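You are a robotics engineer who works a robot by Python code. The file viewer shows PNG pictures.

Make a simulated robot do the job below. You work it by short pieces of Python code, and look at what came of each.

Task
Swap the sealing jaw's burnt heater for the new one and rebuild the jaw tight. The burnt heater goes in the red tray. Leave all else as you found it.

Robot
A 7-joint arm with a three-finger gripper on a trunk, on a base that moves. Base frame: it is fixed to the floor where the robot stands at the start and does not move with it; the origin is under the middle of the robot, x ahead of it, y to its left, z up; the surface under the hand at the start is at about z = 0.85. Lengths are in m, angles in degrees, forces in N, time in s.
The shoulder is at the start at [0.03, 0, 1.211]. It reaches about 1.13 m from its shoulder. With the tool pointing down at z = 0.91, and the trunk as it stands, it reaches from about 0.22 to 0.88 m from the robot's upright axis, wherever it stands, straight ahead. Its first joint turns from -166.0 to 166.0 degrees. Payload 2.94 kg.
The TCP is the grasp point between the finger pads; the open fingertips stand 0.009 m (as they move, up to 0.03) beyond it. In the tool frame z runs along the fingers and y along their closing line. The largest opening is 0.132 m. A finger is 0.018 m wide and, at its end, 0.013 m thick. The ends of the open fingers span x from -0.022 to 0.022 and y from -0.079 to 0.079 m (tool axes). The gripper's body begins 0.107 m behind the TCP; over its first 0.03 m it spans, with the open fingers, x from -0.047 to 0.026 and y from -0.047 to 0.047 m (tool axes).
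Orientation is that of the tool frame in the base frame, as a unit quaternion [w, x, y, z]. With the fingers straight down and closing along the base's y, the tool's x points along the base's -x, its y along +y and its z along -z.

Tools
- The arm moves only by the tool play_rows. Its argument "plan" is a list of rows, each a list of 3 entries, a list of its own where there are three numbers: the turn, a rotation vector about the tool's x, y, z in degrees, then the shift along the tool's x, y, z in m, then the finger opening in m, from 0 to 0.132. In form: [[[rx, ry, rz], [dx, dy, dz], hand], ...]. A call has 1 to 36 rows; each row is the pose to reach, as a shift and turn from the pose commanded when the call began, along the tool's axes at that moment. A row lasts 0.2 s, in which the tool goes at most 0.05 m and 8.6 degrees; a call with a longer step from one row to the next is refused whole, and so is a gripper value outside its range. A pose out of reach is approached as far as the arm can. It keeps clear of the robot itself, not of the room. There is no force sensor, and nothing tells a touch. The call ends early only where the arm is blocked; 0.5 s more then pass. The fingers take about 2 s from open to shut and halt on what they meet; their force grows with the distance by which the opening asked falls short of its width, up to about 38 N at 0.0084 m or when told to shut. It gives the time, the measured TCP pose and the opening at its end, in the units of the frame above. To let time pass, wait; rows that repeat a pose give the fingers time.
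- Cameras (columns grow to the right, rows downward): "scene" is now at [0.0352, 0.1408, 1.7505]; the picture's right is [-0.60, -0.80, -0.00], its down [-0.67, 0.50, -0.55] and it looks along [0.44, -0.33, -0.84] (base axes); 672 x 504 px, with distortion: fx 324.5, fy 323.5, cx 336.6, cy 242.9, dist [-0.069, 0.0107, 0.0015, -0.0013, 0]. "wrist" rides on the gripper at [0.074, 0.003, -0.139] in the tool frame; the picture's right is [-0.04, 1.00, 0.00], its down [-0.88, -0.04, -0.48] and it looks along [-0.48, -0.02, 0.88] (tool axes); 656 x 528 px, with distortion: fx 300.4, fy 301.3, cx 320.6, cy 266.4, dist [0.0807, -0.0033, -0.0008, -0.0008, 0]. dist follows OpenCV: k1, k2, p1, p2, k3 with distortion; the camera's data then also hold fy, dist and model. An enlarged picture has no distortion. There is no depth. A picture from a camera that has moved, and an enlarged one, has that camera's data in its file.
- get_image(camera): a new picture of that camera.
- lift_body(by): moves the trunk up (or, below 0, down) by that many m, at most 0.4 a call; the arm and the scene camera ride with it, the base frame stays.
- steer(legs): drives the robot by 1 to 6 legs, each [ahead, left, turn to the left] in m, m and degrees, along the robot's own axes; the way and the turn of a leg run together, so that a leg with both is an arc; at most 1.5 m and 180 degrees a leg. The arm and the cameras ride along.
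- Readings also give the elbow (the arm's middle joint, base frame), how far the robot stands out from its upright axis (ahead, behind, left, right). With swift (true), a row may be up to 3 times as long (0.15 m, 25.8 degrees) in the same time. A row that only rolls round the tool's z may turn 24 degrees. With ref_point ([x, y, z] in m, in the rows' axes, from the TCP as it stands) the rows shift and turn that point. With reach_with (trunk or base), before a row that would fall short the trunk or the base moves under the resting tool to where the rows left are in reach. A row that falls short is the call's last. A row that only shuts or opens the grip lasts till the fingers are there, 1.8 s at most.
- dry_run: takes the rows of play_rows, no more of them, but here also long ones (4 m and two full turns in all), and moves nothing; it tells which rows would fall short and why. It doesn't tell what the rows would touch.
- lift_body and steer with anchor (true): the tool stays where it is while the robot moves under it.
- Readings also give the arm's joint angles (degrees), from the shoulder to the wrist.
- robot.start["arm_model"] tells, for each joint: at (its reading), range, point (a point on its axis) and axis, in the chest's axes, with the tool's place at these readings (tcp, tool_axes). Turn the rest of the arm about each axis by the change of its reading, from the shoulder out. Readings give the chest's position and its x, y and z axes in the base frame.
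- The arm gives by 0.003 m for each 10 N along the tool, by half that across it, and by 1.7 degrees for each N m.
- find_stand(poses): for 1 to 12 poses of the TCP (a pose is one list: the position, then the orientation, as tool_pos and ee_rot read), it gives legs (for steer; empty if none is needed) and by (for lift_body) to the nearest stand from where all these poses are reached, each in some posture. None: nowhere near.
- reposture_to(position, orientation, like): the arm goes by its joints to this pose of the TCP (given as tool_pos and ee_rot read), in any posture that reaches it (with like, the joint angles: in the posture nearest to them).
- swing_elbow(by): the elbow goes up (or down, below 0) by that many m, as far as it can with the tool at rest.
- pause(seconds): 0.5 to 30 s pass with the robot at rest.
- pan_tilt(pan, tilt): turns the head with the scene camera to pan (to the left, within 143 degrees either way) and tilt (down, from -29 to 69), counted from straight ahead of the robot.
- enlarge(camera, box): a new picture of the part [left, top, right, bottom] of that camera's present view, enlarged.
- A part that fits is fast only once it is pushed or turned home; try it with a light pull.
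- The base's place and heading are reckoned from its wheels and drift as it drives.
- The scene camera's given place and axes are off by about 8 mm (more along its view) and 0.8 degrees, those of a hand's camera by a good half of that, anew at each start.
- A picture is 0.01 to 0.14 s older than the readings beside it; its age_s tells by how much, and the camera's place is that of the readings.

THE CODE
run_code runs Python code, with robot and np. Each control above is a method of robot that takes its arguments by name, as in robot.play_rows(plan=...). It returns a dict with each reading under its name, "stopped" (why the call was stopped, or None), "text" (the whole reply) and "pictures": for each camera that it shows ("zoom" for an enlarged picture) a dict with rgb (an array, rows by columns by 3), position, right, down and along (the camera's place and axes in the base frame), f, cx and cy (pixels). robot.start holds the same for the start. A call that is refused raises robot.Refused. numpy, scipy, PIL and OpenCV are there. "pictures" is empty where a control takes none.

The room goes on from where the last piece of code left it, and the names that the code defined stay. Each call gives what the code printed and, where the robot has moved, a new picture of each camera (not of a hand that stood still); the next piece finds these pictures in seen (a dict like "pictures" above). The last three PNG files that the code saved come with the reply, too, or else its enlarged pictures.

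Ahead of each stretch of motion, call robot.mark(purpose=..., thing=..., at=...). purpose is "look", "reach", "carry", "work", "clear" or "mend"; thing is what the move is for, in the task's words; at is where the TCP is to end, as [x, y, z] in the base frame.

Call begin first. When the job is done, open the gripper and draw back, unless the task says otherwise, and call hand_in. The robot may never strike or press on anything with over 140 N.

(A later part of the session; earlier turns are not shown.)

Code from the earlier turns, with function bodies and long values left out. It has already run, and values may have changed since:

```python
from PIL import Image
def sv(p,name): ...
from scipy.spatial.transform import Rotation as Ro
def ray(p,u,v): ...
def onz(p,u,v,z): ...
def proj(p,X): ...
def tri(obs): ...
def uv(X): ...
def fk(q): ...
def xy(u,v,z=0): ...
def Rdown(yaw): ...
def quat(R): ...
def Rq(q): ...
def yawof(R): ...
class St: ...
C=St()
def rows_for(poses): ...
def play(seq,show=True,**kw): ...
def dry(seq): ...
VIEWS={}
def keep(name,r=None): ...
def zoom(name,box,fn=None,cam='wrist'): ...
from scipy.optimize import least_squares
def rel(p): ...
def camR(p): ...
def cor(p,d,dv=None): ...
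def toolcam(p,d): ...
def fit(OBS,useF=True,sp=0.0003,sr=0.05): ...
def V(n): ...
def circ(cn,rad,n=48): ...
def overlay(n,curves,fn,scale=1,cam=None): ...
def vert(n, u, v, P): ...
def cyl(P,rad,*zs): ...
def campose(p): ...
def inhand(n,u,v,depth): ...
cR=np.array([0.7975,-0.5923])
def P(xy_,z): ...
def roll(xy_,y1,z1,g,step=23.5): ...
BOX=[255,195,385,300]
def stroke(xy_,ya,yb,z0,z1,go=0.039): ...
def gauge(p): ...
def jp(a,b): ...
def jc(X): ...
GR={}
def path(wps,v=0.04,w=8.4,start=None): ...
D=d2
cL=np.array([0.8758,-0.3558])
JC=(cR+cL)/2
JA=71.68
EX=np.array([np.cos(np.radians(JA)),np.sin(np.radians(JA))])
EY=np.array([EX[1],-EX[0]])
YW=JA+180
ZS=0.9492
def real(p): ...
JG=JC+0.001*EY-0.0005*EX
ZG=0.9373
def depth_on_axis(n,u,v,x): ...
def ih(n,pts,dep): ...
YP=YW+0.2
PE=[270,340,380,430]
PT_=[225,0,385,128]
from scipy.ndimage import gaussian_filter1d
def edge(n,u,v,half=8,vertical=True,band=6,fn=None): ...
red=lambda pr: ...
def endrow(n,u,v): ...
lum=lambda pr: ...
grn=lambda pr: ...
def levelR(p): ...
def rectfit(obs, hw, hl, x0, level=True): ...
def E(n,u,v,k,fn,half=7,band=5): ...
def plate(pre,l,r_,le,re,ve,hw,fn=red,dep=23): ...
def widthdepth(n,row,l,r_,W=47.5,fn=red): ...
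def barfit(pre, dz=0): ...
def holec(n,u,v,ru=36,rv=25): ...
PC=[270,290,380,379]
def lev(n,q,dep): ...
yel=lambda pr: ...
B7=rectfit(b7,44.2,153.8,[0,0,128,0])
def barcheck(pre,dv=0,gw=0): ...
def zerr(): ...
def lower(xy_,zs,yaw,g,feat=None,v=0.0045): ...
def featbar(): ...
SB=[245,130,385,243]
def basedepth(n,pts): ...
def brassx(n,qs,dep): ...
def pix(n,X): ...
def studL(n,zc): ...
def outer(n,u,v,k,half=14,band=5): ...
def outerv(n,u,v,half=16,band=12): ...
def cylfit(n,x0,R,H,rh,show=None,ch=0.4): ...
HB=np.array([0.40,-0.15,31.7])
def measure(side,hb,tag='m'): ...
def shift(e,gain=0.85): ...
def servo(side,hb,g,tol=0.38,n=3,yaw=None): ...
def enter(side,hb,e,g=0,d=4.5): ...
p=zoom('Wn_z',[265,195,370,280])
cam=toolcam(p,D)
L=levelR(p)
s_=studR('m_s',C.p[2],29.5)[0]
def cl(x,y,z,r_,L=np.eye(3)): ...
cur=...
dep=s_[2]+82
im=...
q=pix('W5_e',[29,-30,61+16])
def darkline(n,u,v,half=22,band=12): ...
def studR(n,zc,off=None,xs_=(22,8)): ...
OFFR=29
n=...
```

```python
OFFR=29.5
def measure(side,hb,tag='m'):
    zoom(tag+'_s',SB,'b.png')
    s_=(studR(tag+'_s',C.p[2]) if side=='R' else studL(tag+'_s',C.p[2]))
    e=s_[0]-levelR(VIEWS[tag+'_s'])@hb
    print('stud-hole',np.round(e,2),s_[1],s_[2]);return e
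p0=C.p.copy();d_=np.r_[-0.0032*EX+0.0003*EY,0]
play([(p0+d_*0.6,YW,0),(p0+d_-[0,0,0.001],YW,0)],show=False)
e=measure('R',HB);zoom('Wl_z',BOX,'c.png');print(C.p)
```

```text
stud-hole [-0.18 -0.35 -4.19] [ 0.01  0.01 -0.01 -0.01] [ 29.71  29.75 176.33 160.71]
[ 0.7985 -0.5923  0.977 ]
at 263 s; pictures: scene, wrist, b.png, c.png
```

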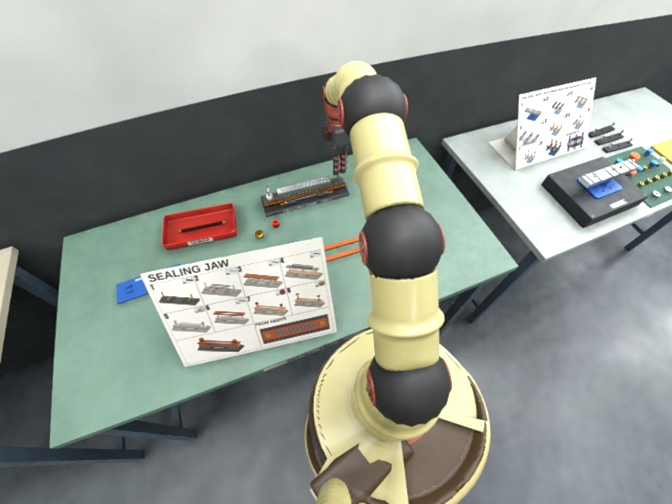

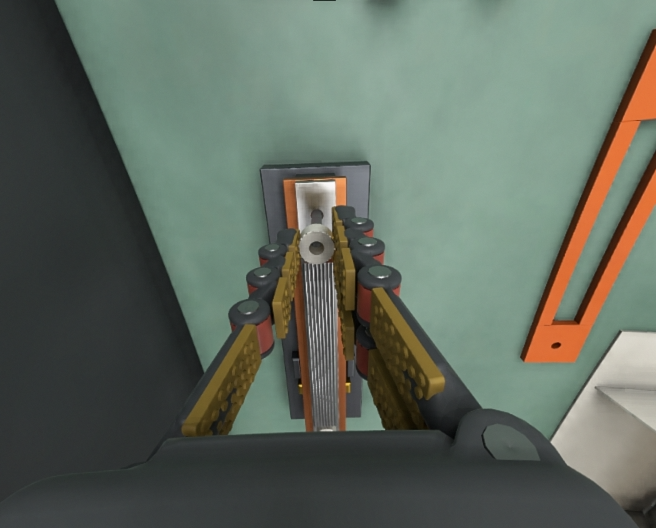

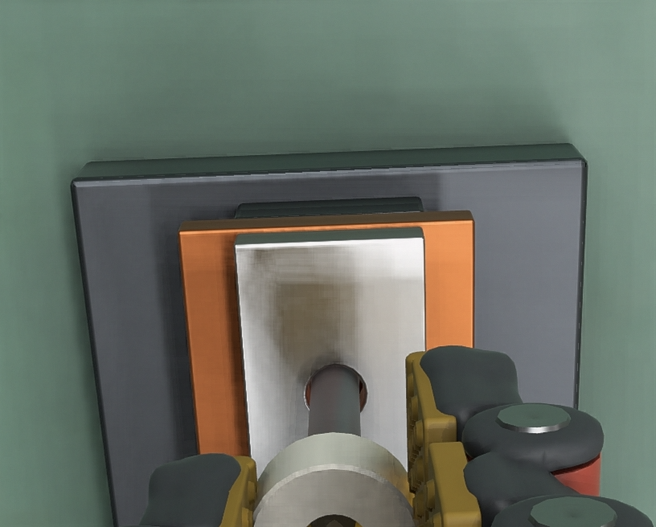

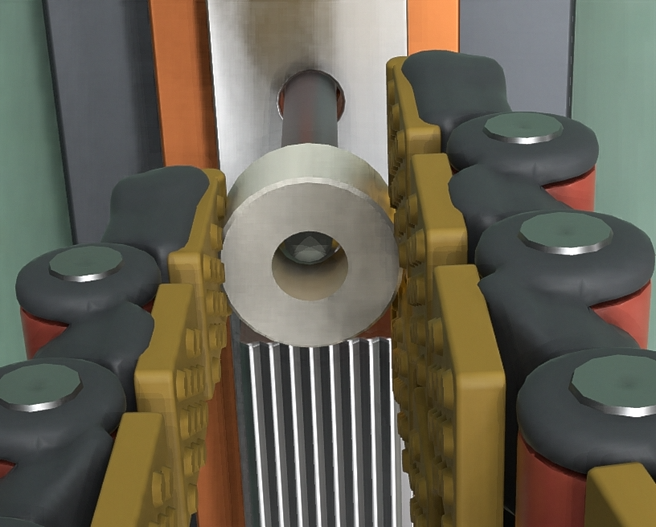

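```python
wr=C.p[:2].copy()
robot.mark(purpose='carry',thing='right white spacer',at=list(map(float,P(wr,0.927))))
ok=lower(wr,[0.960,0.943,0.9272],YW,0,None,v=0.0055);print(ok)
zoom('Wm_z',BOX,'a.png');zoom('Wm_e',[245,160,385,235]);print(studR('Wm_e',0.9272),cylfit('Wm_z',[0.9,0,18.3],10.6,12,4.45))
```

```text
z 0.96 err 0.4 feat 0 gap 0.0205
z 0.943 err -0.5 feat 0 gap 0.0205
z 0.9272 err 0.0 feat 0 gap 0.0205
True
(array([  0.824 ,   0.1637, -21.3994]), array([ 0.03,  0.02, -0.03, -0.02]), array([ 30.3 ,  30.35, 188.92, 169.96])) (array([ 1.3 , -0.14, 17.2 ]), [-0.03, -0.14, 0.43], 1.31)
at 266 s; pictures: scene, wrist, a.png
```

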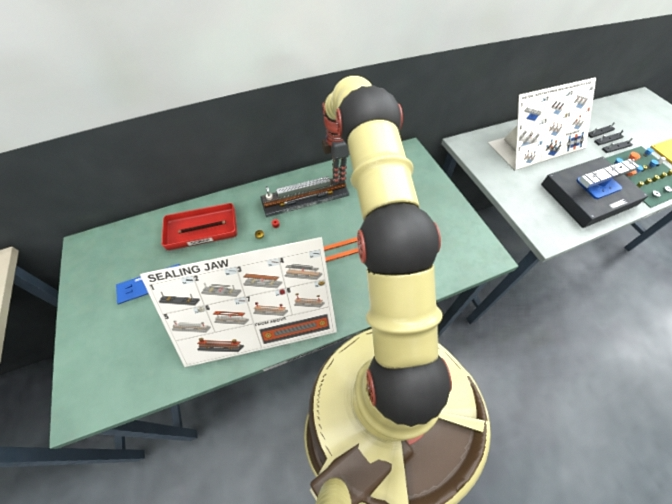

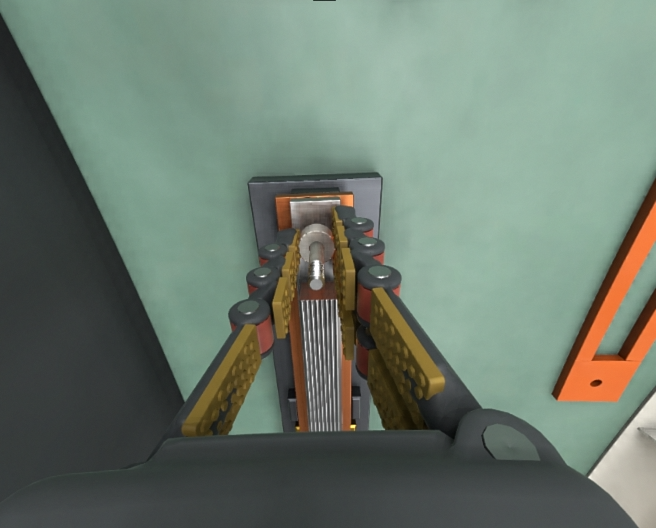

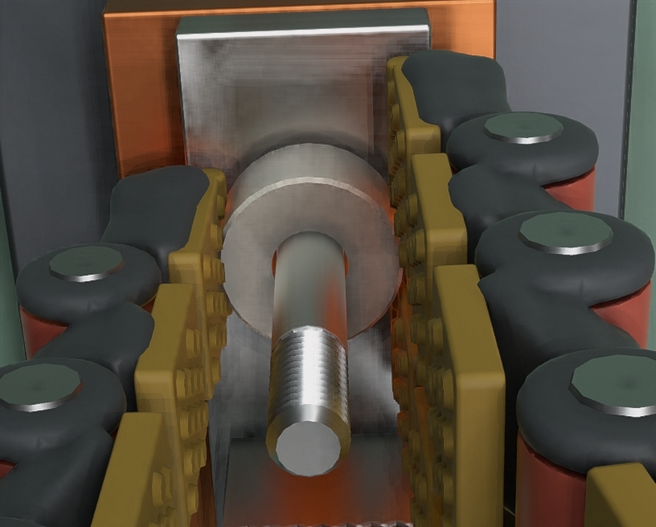

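```python
robot.mark(purpose='clear',thing='right white spacer',at=list(map(float,P(wr,0.99))))
play([(C.p.copy(),YW,0.035)],show=False)
t=GR['guard']['p']
robot.mark(purpose='reach',thing='orange guard plate',at=list(map(float,t)))
r=play(path([(P(wr,0.965),YW,0.036,0.025),(P(jp(-0.118,-0.04),0.975),YW,0.045,0.03),(P(jp(-0.08,-0.23),0.93),YW,0.068,0.045),(P(t,0.908),YW,0.07,0.03),(t,YW,0.068,0.013)]))
zoom('G5_e',PE,'a.png');zoom('G5_t',PT_,'b.png')
def guardfit(pre,ve=432,vs=152):
    ob=[E(pre+'_t',69,30,-1,red,14),E(pre+'_t',588,30,1,red,14),E(pre+'_t',115,400,-1,red,14),E(pre+'_t',578,400,1,red,14),E(pre+'_e',127,ve-40,-1,red,12),E(pre+'_e',516,ve-50,1,red,12)]
    ob.append(E(pre+'_e',155,ve,0,red,16,8))
    x,res=rectfit(ob,26.7,149.5,[0,0,23,0])
    sm=[lev(pre+'_t',edge(pre+'_t',u,v,16,False,12,lum),x[2])[0] for u,v in [(150,vs+7),(520,vs-8)]]
    return x,res,np.round(sm,2)
for n in ['G1','G2','G3','G5']: print(n,guardfit(n))
```

```text
t 269.9 cmd [ 0.571  -0.4651  0.8775] 251.68 err mm [ 1.8 -2.1  0.5] rot [ 0.16 -0.03 -0.07] gap 0.0679 J [28.4, 17.2, 41.3, 97.4, 0.4, 23.9, -100.6] trunk -0.275
G1 (array([-0.0515, -0.2532, 23.0518,  0.1083]), array([ 0.04, -0.01, -0.01, -0.02, -0.03,  0.03,  0.  ]), array([94.9 , 94.82]))
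G2 (array([-0.809 , -0.3757, 23.5774,  0.1717]), array([-0.09,  0.08, -0.07,  0.09,  0.17, -0.17, -0.  ]), array([95.  , 94.92]))
G3 (array([ 0.0465, -0.2693, 23.0735,  0.1102]), array([ 0.02,  0.  , -0.01, -0.01, -0.01,  0.01,  0.  ]), array([94.92, 94.82]))
G5 (array([-1.0907,  1.1085, 23.0994,  0.0893]), array([-0.03, -0.18, -0.04,  0.28,  0.07, -0.1 ,  0.  ]), array([95.22, 95.16]))
at 270 s; pictures: scene, wrist, a.png, b.png
```

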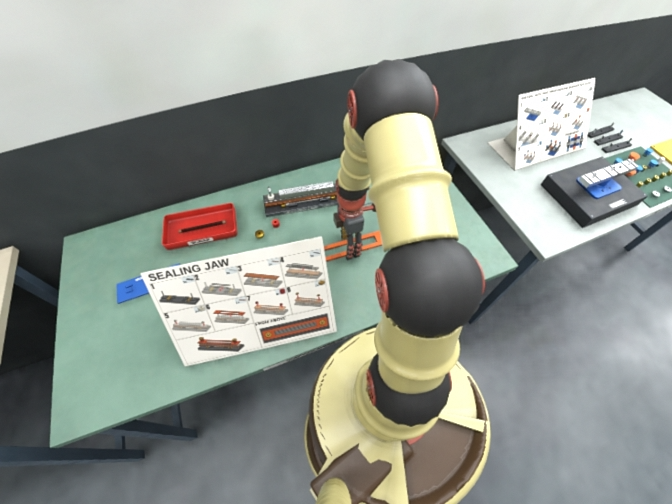

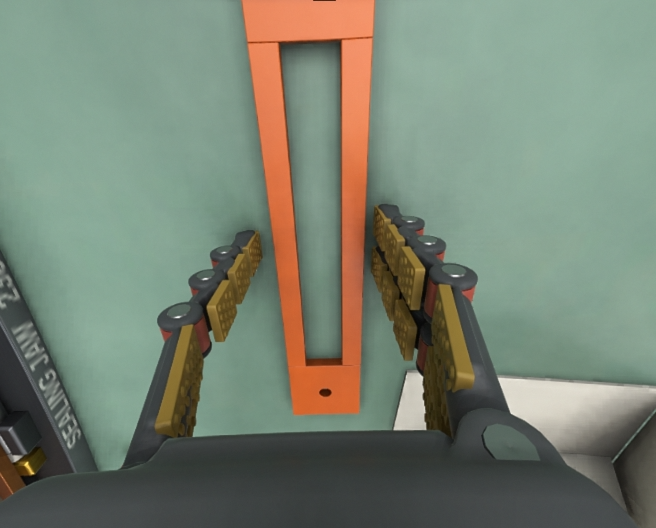

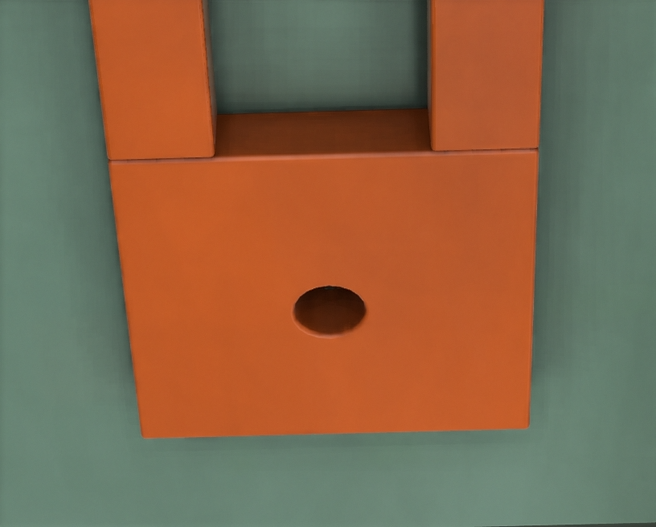

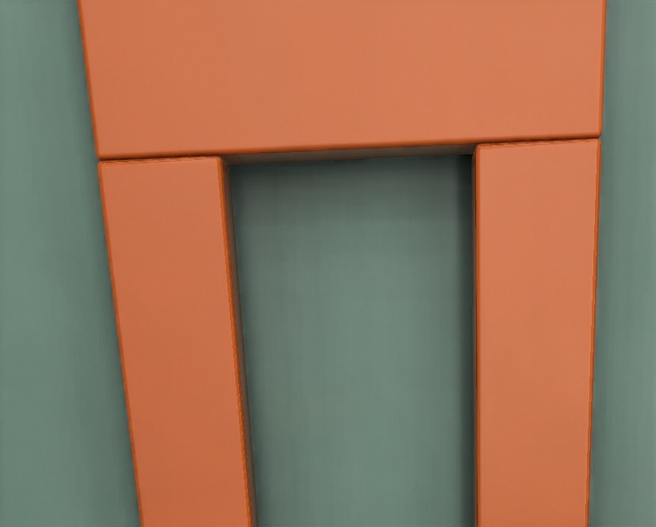

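```python
t=t-np.r_[0.0008*EY,0]
r=play([(t,YW,0.060),(t,YW,0.0)])
zoom('G6_e',PE);zoom('G6_t',PT_);g6=guardfit('G6');print(g6)
xs=[lev('Ha_t',edge('Ha_t',*q,8,False,5,yel),52)[0] for q in [(552,196),(124,215)]];xr=lev('Ha_t',edge('Ha_t',330,174.6,10,False,30,lum),13.3)[0];print('brass-rib now',np.mean(xs)-xr)
JG2=JG+(np.mean(g6[2])-94.86)/1e3*EX
robot.mark(purpose='carry',thing='orange guard plate',at=list(map(float,P(JG2,ZG))))
r=play(path([(P(t,0.90),YW,0,0.012),(P(jp(-0.065,-0.21),0.97),YW,0,0.03),(P(jp(-0.015,-0.06),1.0),YP,0,0.035),(P(JG2,1.0),YP,0,0.025),(P(JG2,0.985),YP,0,0.008)]))
keep('G7');zoom('G7_t',PT_,'b.png');zoom('G7_c',PC,'c.png');zoom('G7_e',PE);sv(VIEWS['G1_t'],'a.png')
```

```text
t 271.7 cmd [ 0.5702 -0.4648  0.8775] 251.68 err mm [ 1.4 -1.5  2.1] rot [0.09 0.07 0.09] gap 0.0534 J [28.4, 17.0, 41.2, 97.6, 0.3, 24.1, -100.5] trunk -0.275
(array([ 0.3269, -0.3391, 23.4474,  0.0672]), array([ 0.01,  0.  , -0.02,  0.01,  0.01, -0.01,  0.  ]), array([95.09, 95.03]))
brass-rib now 1.2789534579207071
t 275.2 cmd [ 0.8375 -0.4746  0.985 ] 251.88 err mm [ 1.6 -0.5 -1.3] rot [ 0.12  0.23 -0.27] gap 0.0534 J [19.1, 41.0, 20.9, 61.5, 0.2, 56.4, -91.0] trunk -0.275
at 275 s; pictures: scene, wrist, b.png, c.png, a.png
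```

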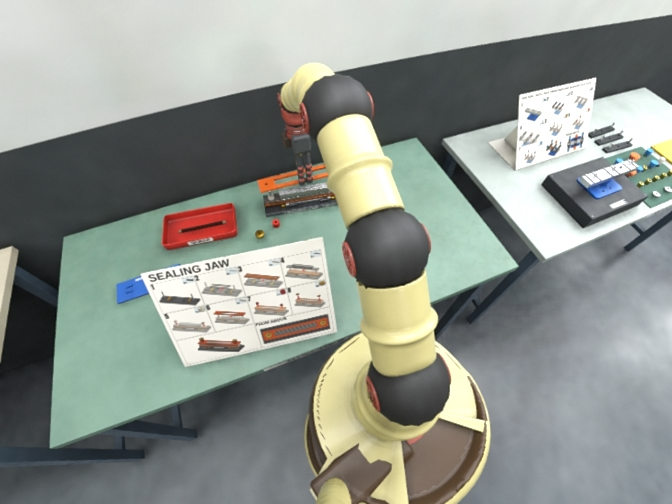

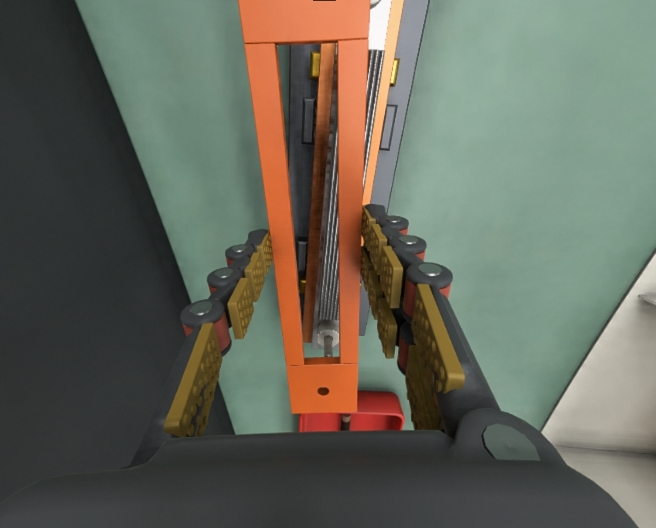

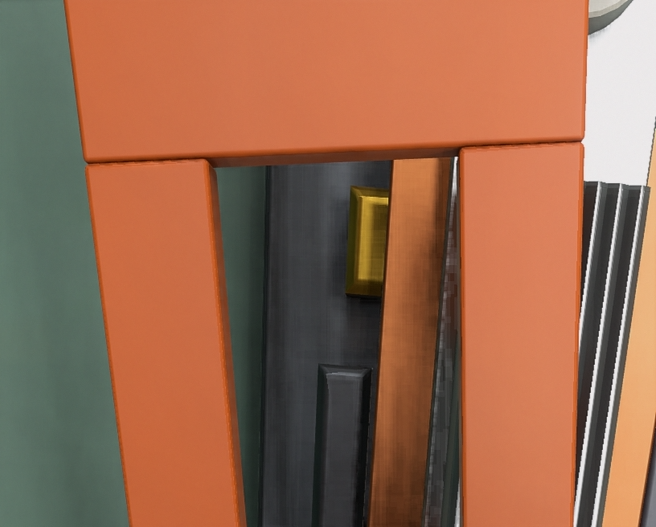

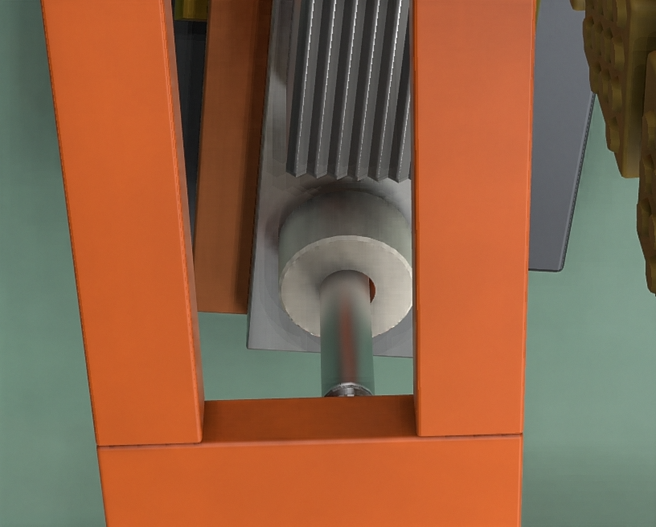

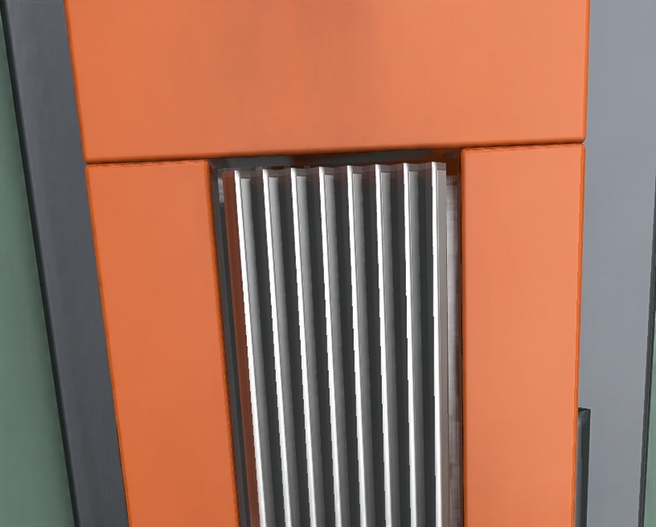

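```python
zoom('G7_u',[280,0,450,137],'a.png');zoom('S_j5',[250,155,360,235],'b.png',cam='scene');zoom('G7_m',[280,190,400,287],'c.png')
```

```text
at 275 s; pictures: a.png, b.png, c.png
```

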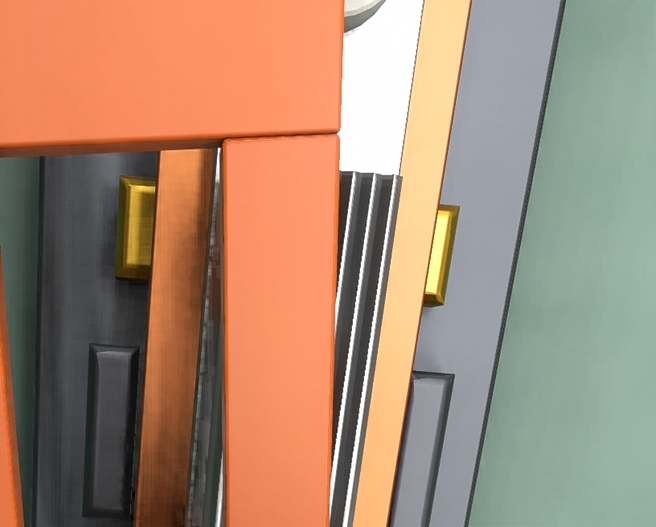

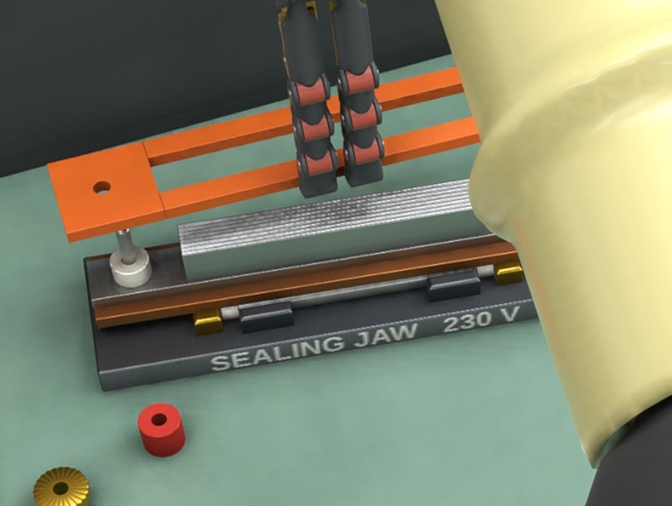

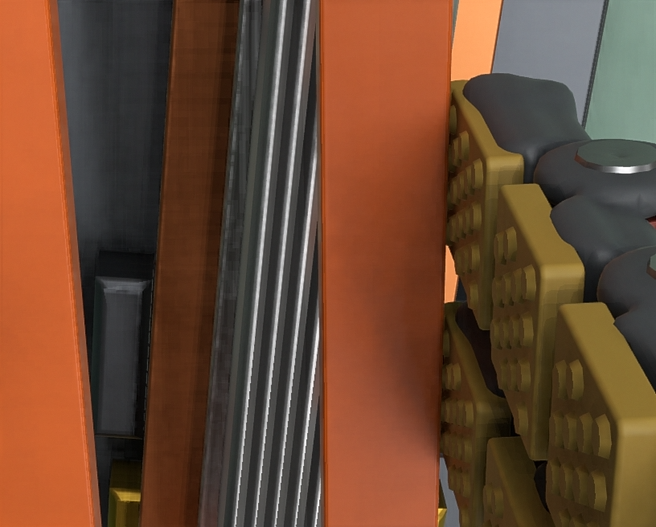

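```python
ob=[outer('G7_u',560,30,1,8,2),outer('G7_u',520,250,1,8,2),outer('G7_u',475,500,1,8,2),outer('G7_c',585,150,1,8,2),outer('G7_c',568,240,1,8,2),outer('G7_u',41,200,-1,8,3),outer('G7_u',36,400,-1,8,3),E('G7_c',545,270,0,grn)]
B,res=rectfit(ob,44.2,153.8,[0,20,118,8]);print(B,res)
th=np.radians(B[3]);ux=np.array([np.cos(th),np.sin(th)])
bx=[(lev('G7_u',edge('G7_u',*q,7,False,3,yel),B[2]-10)[:2]-B[:2])@ux for q in [(449,206),(137,177)]];print('brass outer edge from base centre',bx)
# same figure in the earlier bar hover
print(np.mean([93.896,93.936])-B7[0][0])
g7=guardfit('G7');print(g7)
```

```text
[  4.6847  18.8787 117.5283   6.4757] [ 0.03  0.01 -0.03 -0.   -0.   -0.1   0.1   0.  ]
brass outer edge from base centre [np.float64(94.04089031912649), np.float64(94.06372002649132)]
93.99040940194311
(array([ 0.3785, -0.2043, 23.3612,  0.0776]), array([-0.  , -0.03, -0.01,  0.05,  0.02, -0.02,  0.  ]), array([95.05, 95.  ]))
at 275 s; pictures: none, as the robot has not moved
```

```python
obr=[outer('G1_e',42,150,-1,8,3),outer('G1_e',590,140,1,8,3),E('G1_e',72,186,0,grn,7,4),E('G1_e',555,171,0,grn,7,4),outer('G1_t',20,200,-1,14,3),outer('G1_t',62,480,-1,14,3)]
Br=rectfit(obr,44.2,153.8,[0,0,72,0]);print('ref base',Br)
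OLD=dict(JC=JC.copy(),EX=EX.copy(),EY=EY.copy(),JA=JA,cR=cR.copy(),cL=cL.copy())
REF=Br[0]-np.array([-0.05,-0.25,23.05,0.11]);print(REF)
gx=-0.05+95.03-94.86
dth=B[3]-0.08-0.02
ex_t=np.array([np.cos(np.radians(YP)),np.sin(np.radians(YP))]);ey_t=np.array([ex_t[1],-ex_t[0]])
print(ey_t,C.R[:2,1])
dxy=np.array([B[0]-gx-0.55,B[1]+0.25-0.1])/1e3
JG3=JG2+dxy[0]*ex_t+dxy[1]*ey_t
YP2=YP-dth-0.3   # the wrist lagged 0.3 the other way; it now turns back
print(JG3,YP2)
```

```text
ref base (array([ 0.3589, -0.42  , 71.3193,  0.13  ]), array([-0.01, -0.  , -0.04,  0.04, -0.  ,  0.02]))
[ 0.4089 -0.17   48.2693  0.02  ]
[-0.9504  0.311 ] [-0.9504  0.311 ]
[ 0.8182 -0.4725] 245.2043035278269
at 275 s; pictures: none, as the robot has not moved
```

```python
ribx=np.mean([(lev('G7_u',edge('G7_u',u,v,8,False,8,lum),B[2]-49.6)[:2]-B[:2])@ux for u,v in [(352,172),(385,174)]]);print('rib end',ribx)
JA=71.68-6.45;EX=np.array([np.cos(np.radians(JA)),np.sin(np.radians(JA))]);EY=np.array([EX[1],-EX[0]])
robot.mark(purpose='carry',thing='orange guard plate',at=list(map(float,P(JG3,ZG))))
r=play(path([(P(JG3,0.987),YP2,0,0.012),(P(JG3,0.984),YP2,0,0.004)]))
def guardcheck(pre):
    zoom(pre+'_t',PT_,'a.png');zoom(pre+'_c',PC,'b.png');zoom(pre+'_e',PE)
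    dep=(C.p[2]-0.8675)*1e3
    ob=[outer(pre+'_t',*pix(pre+'_t',[x,44.2,dep]),1,14,3) for x in (120,50)]+[outer(pre+'_c',*pix(pre+'_c',[-146,44.2,dep]),1,12,3)]
    q=pix(pre+'_c',[-153.8,41.7,dep]);ob.append(E(pre+'_c',q[0],q[1],0,grn,16,3))
    qr=edge(pre+'_t',*pix(pre+'_t',[ribx,0,dep-49.6]),14,False,40,lum)
    def res(x):
        th=np.radians(x[3]);ux=np.array([np.cos(th),np.sin(th)]);uy=np.array([-ux[1],ux[0]]);o=[]
        for n,u,v,k in ob:
            X=lev(n,(u,v),x[2])[:2]-x[:2];o.append(X@uy-44.2 if k else X@ux+153.8)
        o.append((lev(pre+'_t',qr,x[2]-49.6)[:2]-x[:2])@ux-ribx);return o
    s_=least_squares(res,[0,0,dep,0]);b=s_.x
    g=guardfit(pre);gx=-0.05+np.mean(g[2])-94.86
    e=np.array([b[0]-gx-0.45,b[1]+0.25,b[2]-82-31.2,b[3]-0.09]);print(b,np.round(s_.fun,2),g[0],'err',np.round(e,2));return e
e=guardcheck('G8')
```

```text
rib end 92.75603503128397
t 276.4 cmd [ 0.8182 -0.4725  0.984 ] 245.2 err mm [ 1.6 -0.8  0.5] rot [0.29 0.19 0.2 ] gap 0.0534 J [19.5, 37.8, 22.6, 65.1, 0.3, 54.3, -85.2] trunk -0.275
[ -0.0829  -0.1163 117.4041   0.1785] [-0.  0. -0.  0. -0.] [ 0.1293 -0.2204 23.471   0.0658] err [-0.61  0.13  4.2   0.09]
at 276 s; pictures: scene, wrist, a.png, b.png
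```

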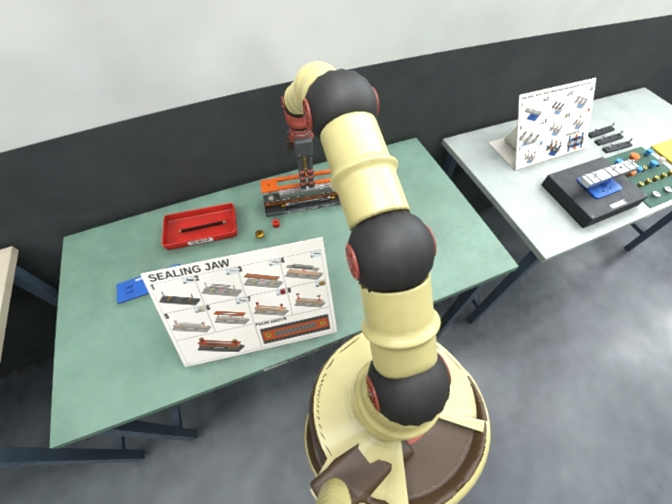

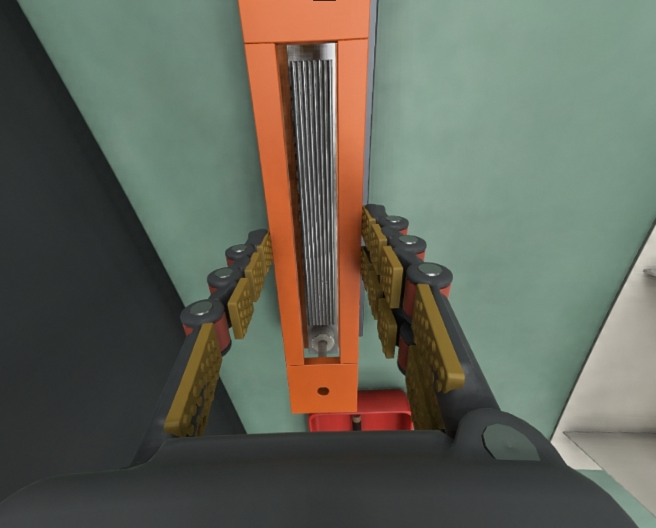

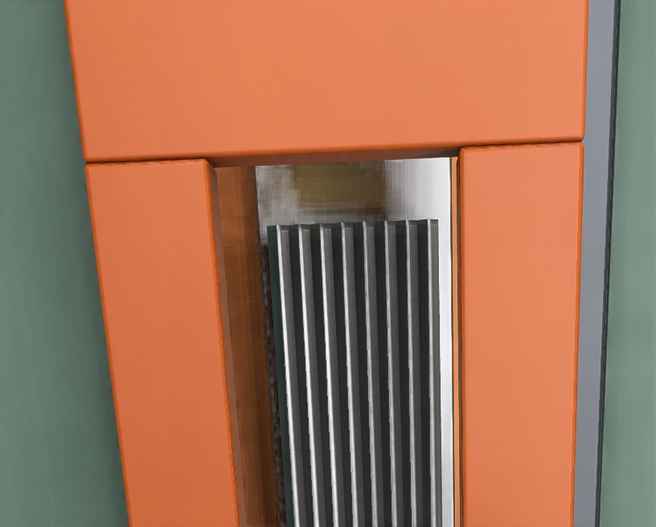

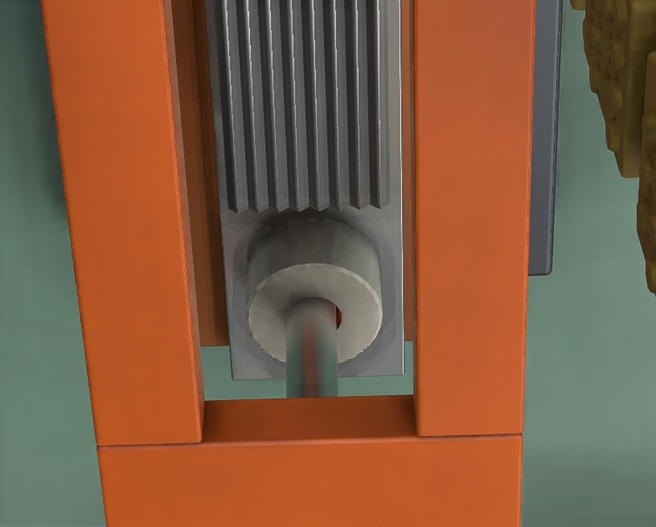

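```python
JG3=JG3+0.0005*EX
def featg():
    zoom('tmp',PE);return edge('tmp',150,154,20,False,20,lum)[1]
ok=lower(JG3,[0.975,0.958,0.944,0.9372],YP2,0,featg,v=0.0045);print(ok)
zoom('G9_e',PE,'a.png');zoom('G9_t',PT_,'b.png')
```

```text
z 0.975 err -0.1 feat -0.1 gap 0.0534
z 0.958 err -0.0 feat -0.0 gap 0.0534
z 0.944 err -0.0 feat -0.0 gap 0.0534
z 0.9372 err 1.9 feat -0.2 gap 0.0534
True
at 280 s; pictures: scene, wrist, a.png, b.png
```

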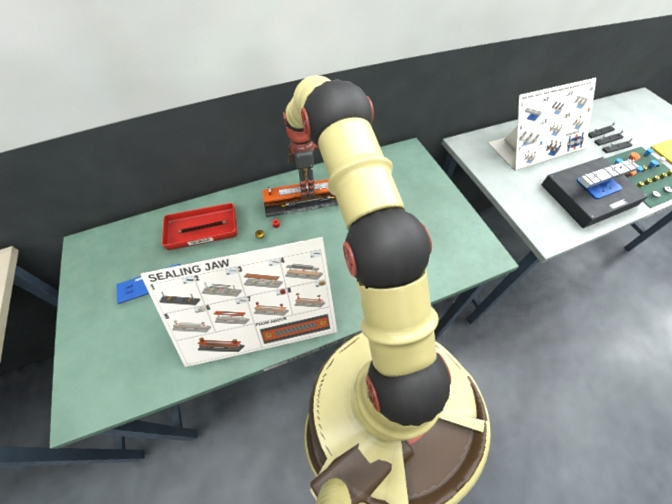

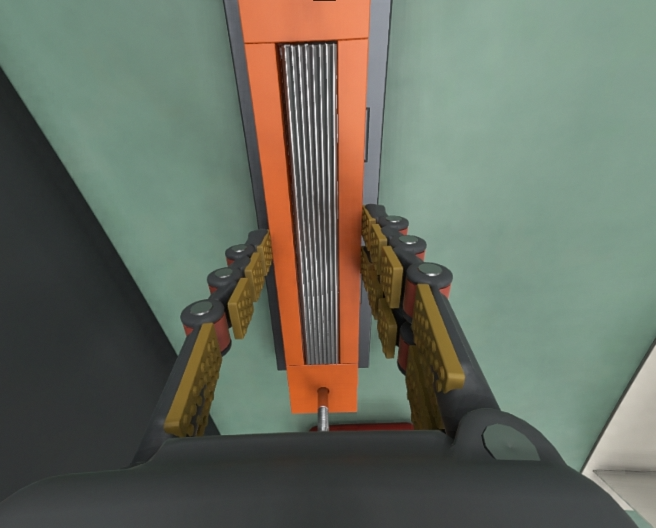

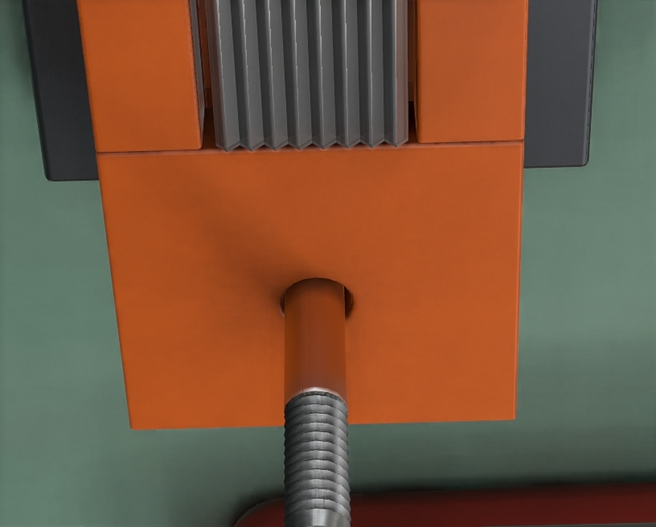

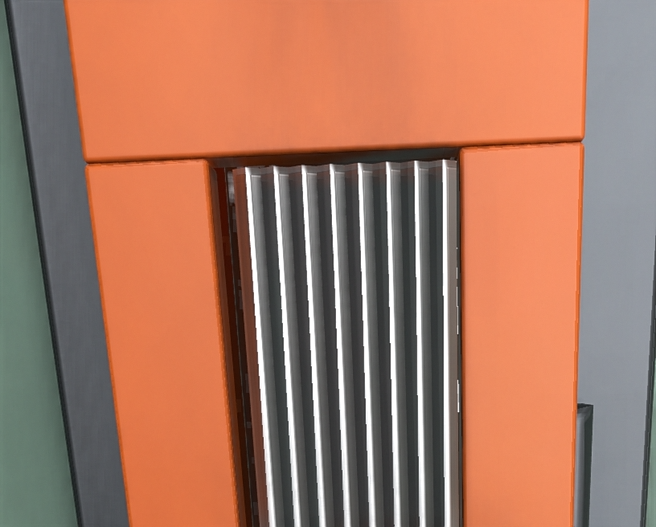

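```python
obr=[outer('G9_e',42,150,-1,8,3),outer('G9_e',590,140,1,8,3),E('G9_e',72,181,0,grn,7,4),E('G9_e',555,166,0,grn,7,4),outer('G9_t',26,200,-1,14,3),outer('G9_t',68,480,-1,14,3)]
Bn=rectfit(obr,44.2,153.8,[0,0,72,0]);gn=guardfit('G9');print(Bn,gn,Bn[0]-gn[0],REF)
JC=JG3-0.001*EY+0.0003*EX;cL=JC+0.1246*EX;cR=JC-0.1246*EX;YJ=JA+180;print(cL,cR)
robot.mark(purpose='clear',thing='orange guard plate',at=list(map(float,P(JG3,0.97))))
play([(P(JG3,0.938),YP2,0.068)]*2,show=False)
t=GR['redL']['p']
robot.mark(purpose='reach',thing='left red sleeve',at=list(map(float,t)))
r=play(path([(P(JG3,0.97),YP2,0.068,0.022),(P(jp(0.05,-0.07),0.97),YJ,0.045,0.035),(P(t,0.93),YJ,0.036,0.03),(t,YJ,0.036,0.014)])+[(t,YJ,0.0)])
zoom('R3_z',BOX,'a.png')
for n in ['P5_z','P7_z','R3_z']: print(n,cylfit(n,[-1.2,0,14],11.5,20,4.45))
```

```text
(array([ 1.155 , -0.2444, 72.031 ,  0.2321]), array([ 0.01, -0.  ,  0.01, -0.01,  0.  , -0.01])) (array([ 0.6141, -0.2665, 23.4715,  0.0622]), array([ 0.  ,  0.01, -0.03,  0.02,  0.03, -0.03,  0.  ]), array([95.08, 95.03])) [ 0.5409  0.0221 48.5595  0.1699] [ 0.4089 -0.17   48.2693  0.02  ]
[ 0.8698 -0.3583] [ 0.7654 -0.5845]
t 285.9 cmd [ 0.7914 -0.3242  0.8828] 245.23 err mm [-0.5 -0.8  1.1] rot [ 0.06 -0.1   0.02] gap 0.0228 J [8.0, 35.7, 30.7, 73.6, 0.4, 39.6, -73.6] trunk -0.275
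P5_z (array([-0.3 , -0.12, 11.8 ]), [-0.24, -0.17, 0.8], 0.7)
P7_z (array([-0.13, -0.19, 11.72]), [-0.28, 0.05, 0.65], 0.7)
R3_z (array([-0.03, -0.19, 12.12]), [-0.21, -0.19, 0.89], 0.66)
at 286 s; pictures: scene, wrist, a.png
```

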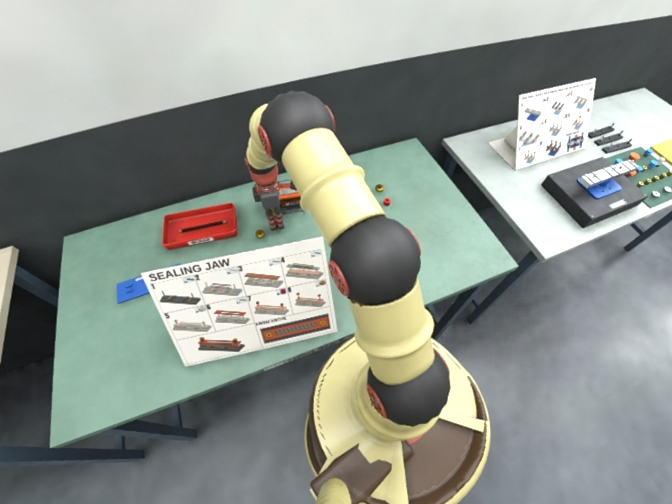

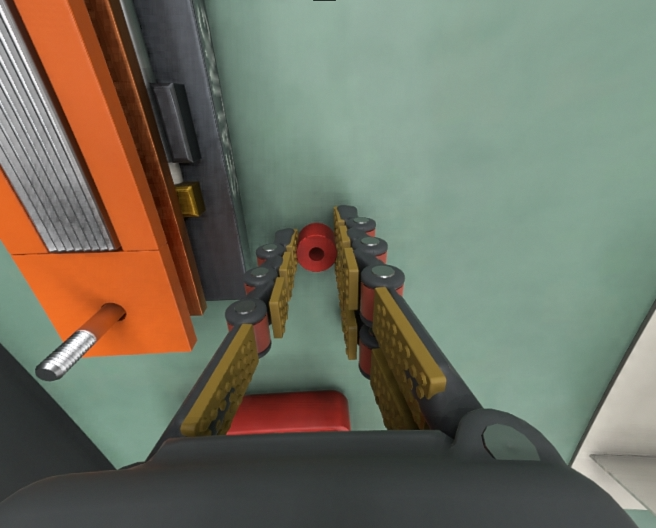

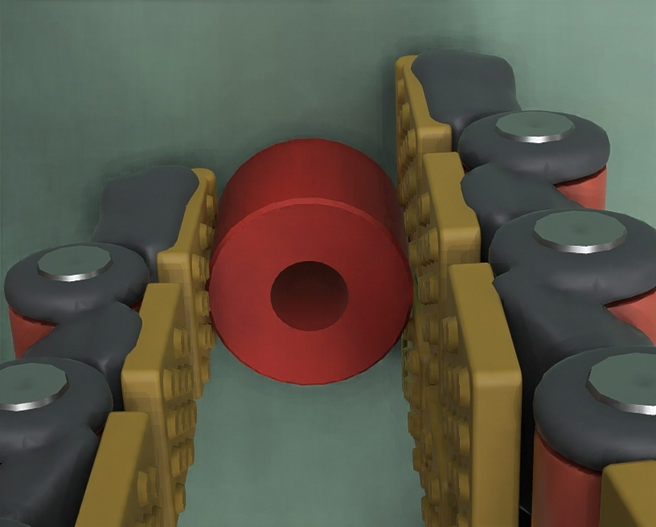

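```python
def seamx(n,dep,y=0,x0=29.5):
    return [lev(n,darkest(n,*pix(n,[x0,y+k*21,dep])),dep)[0] for k in (-1,1)]
def darkest(n,u,v,half=20,band=10):
    im=VIEWS[n]['rgb'].astype(float);u=int(round(u));v=int(round(v));lo=max(v-half,0)
    pr=gaussian_filter1d(im[lo:v+half+1,u-band:u+band+1].mean((1,2)),1.0);pr=pr-gaussian_filter1d(pr,6)
    j=1+np.argmin(pr[1:-1]);o=0.5*(pr[j-1]-pr[j+1])/(pr[j-1]-2*pr[j]+pr[j+1]);return (u,lo+j+o)
print('R1 seam',seamx('R1_z',34.2),lev('R1_z',(307,357),0.5))
SEAM=np.mean(seamx('R1_z',34.2))-lev('R1_z',(307,357),0.5)[0];print(SEAM)
def studL(n,zc):
    dep=(zc-0.8669)*1e3
    ob=[outer(n,*pix(n,[x,k*44.2,dep]),k) for x in (48,5) for k in (-1,1)]
    s_=least_squares(lambda x:[lev(n,(u,v),x[1])[1]-x[0]-np.radians(x[2])*lev(n,(u,v),x[1])[0]-k*44.2 for _,u,v,k in ob],[0,dep,0])
    y,dep,th=s_.x;xs=seamx(n,dep-48.3,y)
    return np.array([np.mean(xs)-SEAM,y,dep-82]),np.round(s_.fun,2),np.round(xs,2)
HB=np.array([-0.95,-0.12,34.4])
rl=cL-0.0003*EX
robot.mark(purpose='carry',thing='left red sleeve',at=list(map(float,P(rl,ZS))))
r=play(path([(P(t,0.92),YJ,0,0.025),(P(jp(0.124,-0.06),0.995),YJ,0,0.035),(P(rl,1.002),YJ,0,0.025),(P(rl,0.988),YJ,0,0.008)]))
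e=measure('L',HB)
p=VIEWS['m_s'];s_=studL('m_s',C.p[2])[0];L=levelR(p)
overlay('m_s',[cl(s_[0],s_[1],s_[2]+33.7,4.7,L),cl(s_[0],s_[1],s_[2]+17,4,L)],'a.png',1.5,toolcam(p,D))
```

```text
R1 seam [np.float64(27.0152655799795), np.float64(26.530292954710884)] [-1.4634 -0.2669  0.5   ]
28.23622117250612
t 288.4 cmd [ 0.8697 -0.3585  0.988 ] 245.23 err mm [ 0.5 -1.7 -0.4] rot [ 0.16 -0.03  0.02] gap 0.0228 J [9.8, 41.0, 20.8, 61.1, 0.3, 56.7, -75.3] trunk -0.275
stud-hole [-0.3  -0.99  4.08] [-0.02  0.02  0.02 -0.02] [26.86 26.95]
at 288 s; pictures: scene, wrist, b.png, a.png
```

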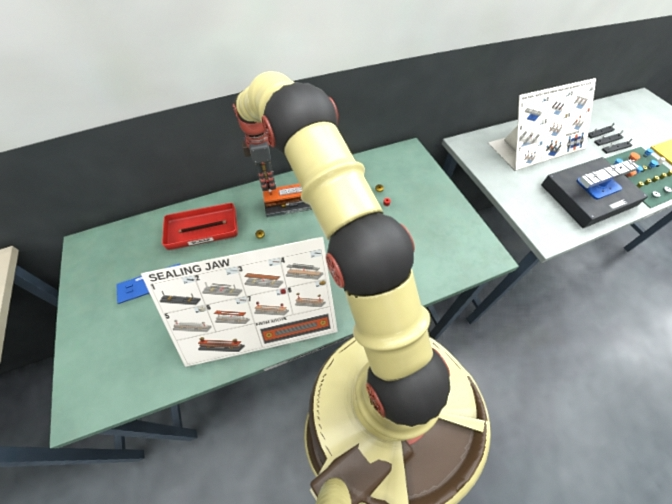

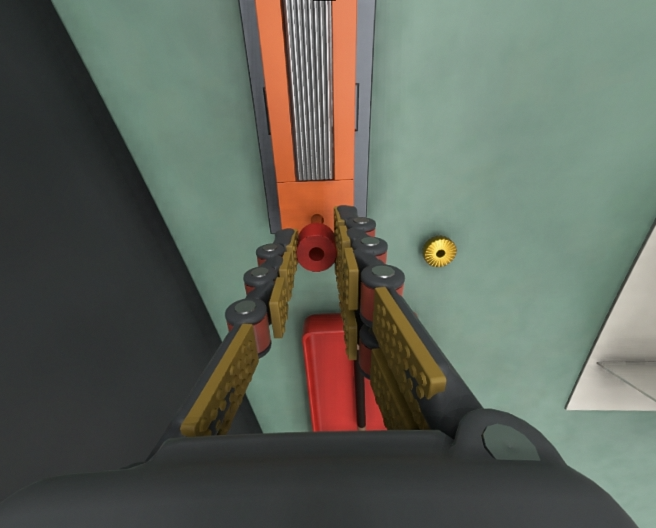

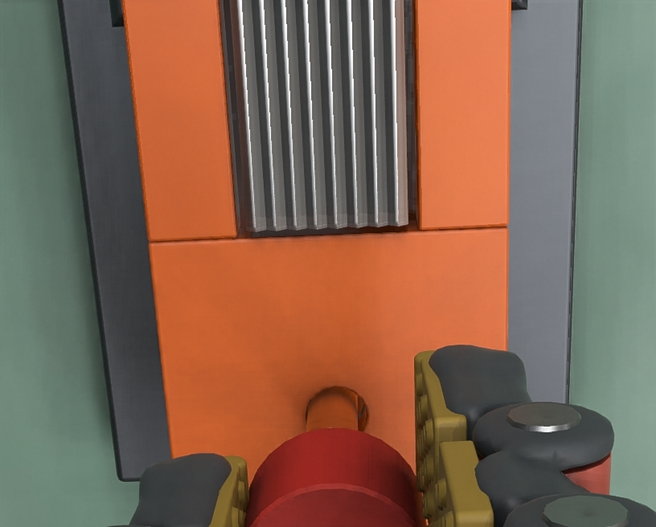

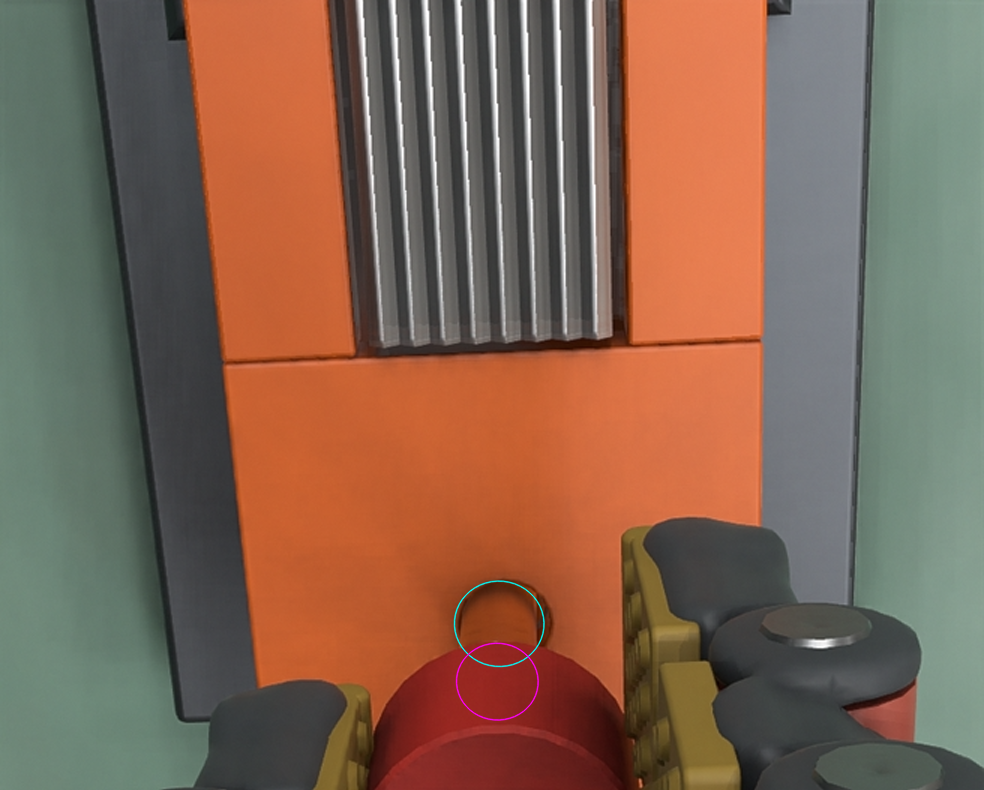

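```python
play([(C.p+np.r_[shift(e,0.85),-0.002],YJ,0)],show=False);e=measure('L',HB)
if np.linalg.norm(e[:2])<0.8:
    ok=enter('L',HB,e,d=5)
    if ok:
        ok=lower(C.p[:2].copy(),[0.963,0.9492],YJ,0,None,v=0.005);print(ok)
    zoom('R4_z',BOX,'a.png')
```

```text
stud-hole [-0.   -0.75  1.84] [-0.02  0.02  0.02 -0.02] [27.19 27.28]
stud-hole [ 0.01 -0.62 -3.88] [-0.01  0.01  0.01 -0.01] [27.13 27.21]
z 0.963 err 1.1 feat 0 gap 0.0228
z 0.9492 err 0.9 feat 0 gap 0.0228
True
at 292 s; pictures: scene, wrist, b.png, a.png
```

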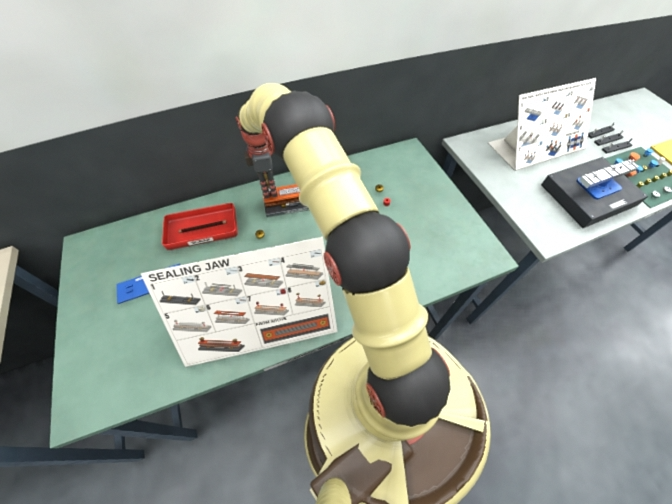

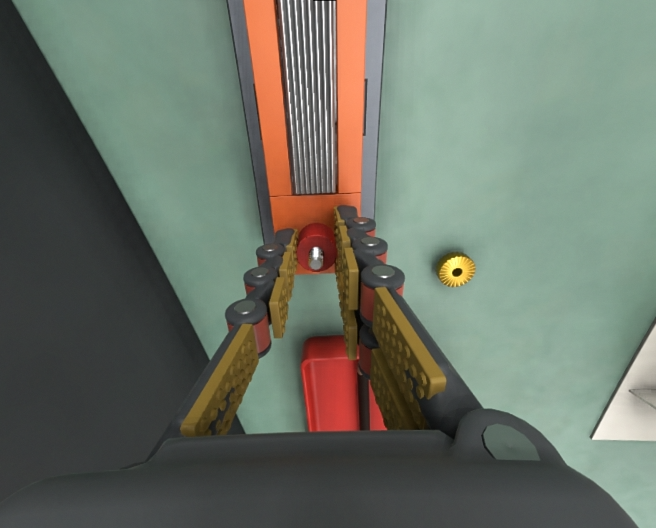

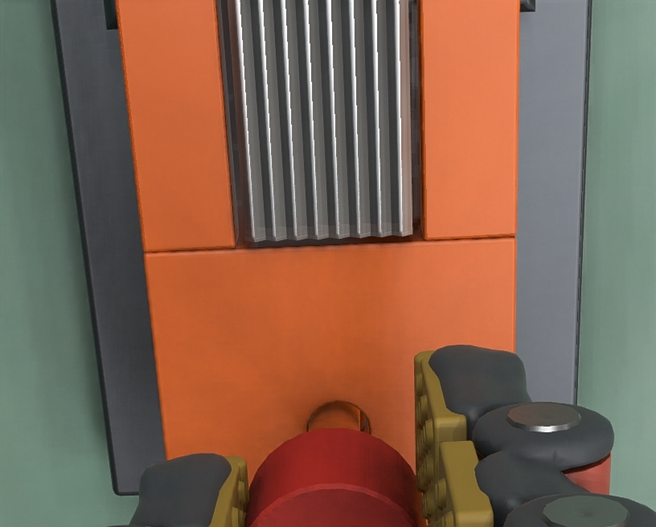

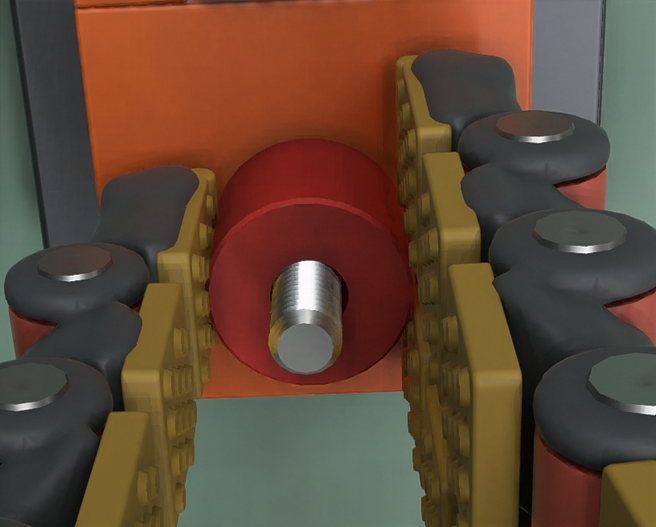

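```python
rl=C.p[:2].copy();print(rl,cL)
robot.mark(purpose='clear',thing='left red sleeve',at=list(map(float,P(rl,0.995))))
play([(C.p.copy(),YJ,0.036)],show=False)
zoom('R5_z',BOX,'c.png')
t=GR['redR']['p']
robot.mark(purpose='reach',thing='right red sleeve',at=list(map(float,t)))
r=play(path([(P(rl,0.998),YJ,0.036,0.022),(P(jp(0.05,-0.035),1.0),YJ,0.036,0.045),(P(jp(-0.17,-0.09),0.985),YJ,0.036,0.045),(P(t,0.925),YJ,0.036,0.04),(t,YJ,0.036,0.014)])+[(t,YJ,0.0)])
zoom('R6_z',BOX,'a.png');cf=cylfit('R6_z',[-0.3,0,12],11.5,20,4.45);print(cf)
HB=cf[0]+[-0.92,0.07,22.3];print(HB)
```

```text
[ 0.8705 -0.3587] [ 0.8698 -0.3583]
t 298.1 cmd [ 0.6377 -0.6922  0.8826] 245.23 err mm [ 1.8  0.2 -0.3] rot [0.29 0.19 0.02] gap 0.0226 J [42.7, 38.9, 29.2, 69.6, 0.3, 42.3, -108.2] trunk -0.275
(array([-0.82, -0.19, 11.46]), [-0.18, -0.22, 0.86], 0.64)
[-1.74 -0.12 33.76]
at 298 s; pictures: scene, wrist, c.png, a.png
```

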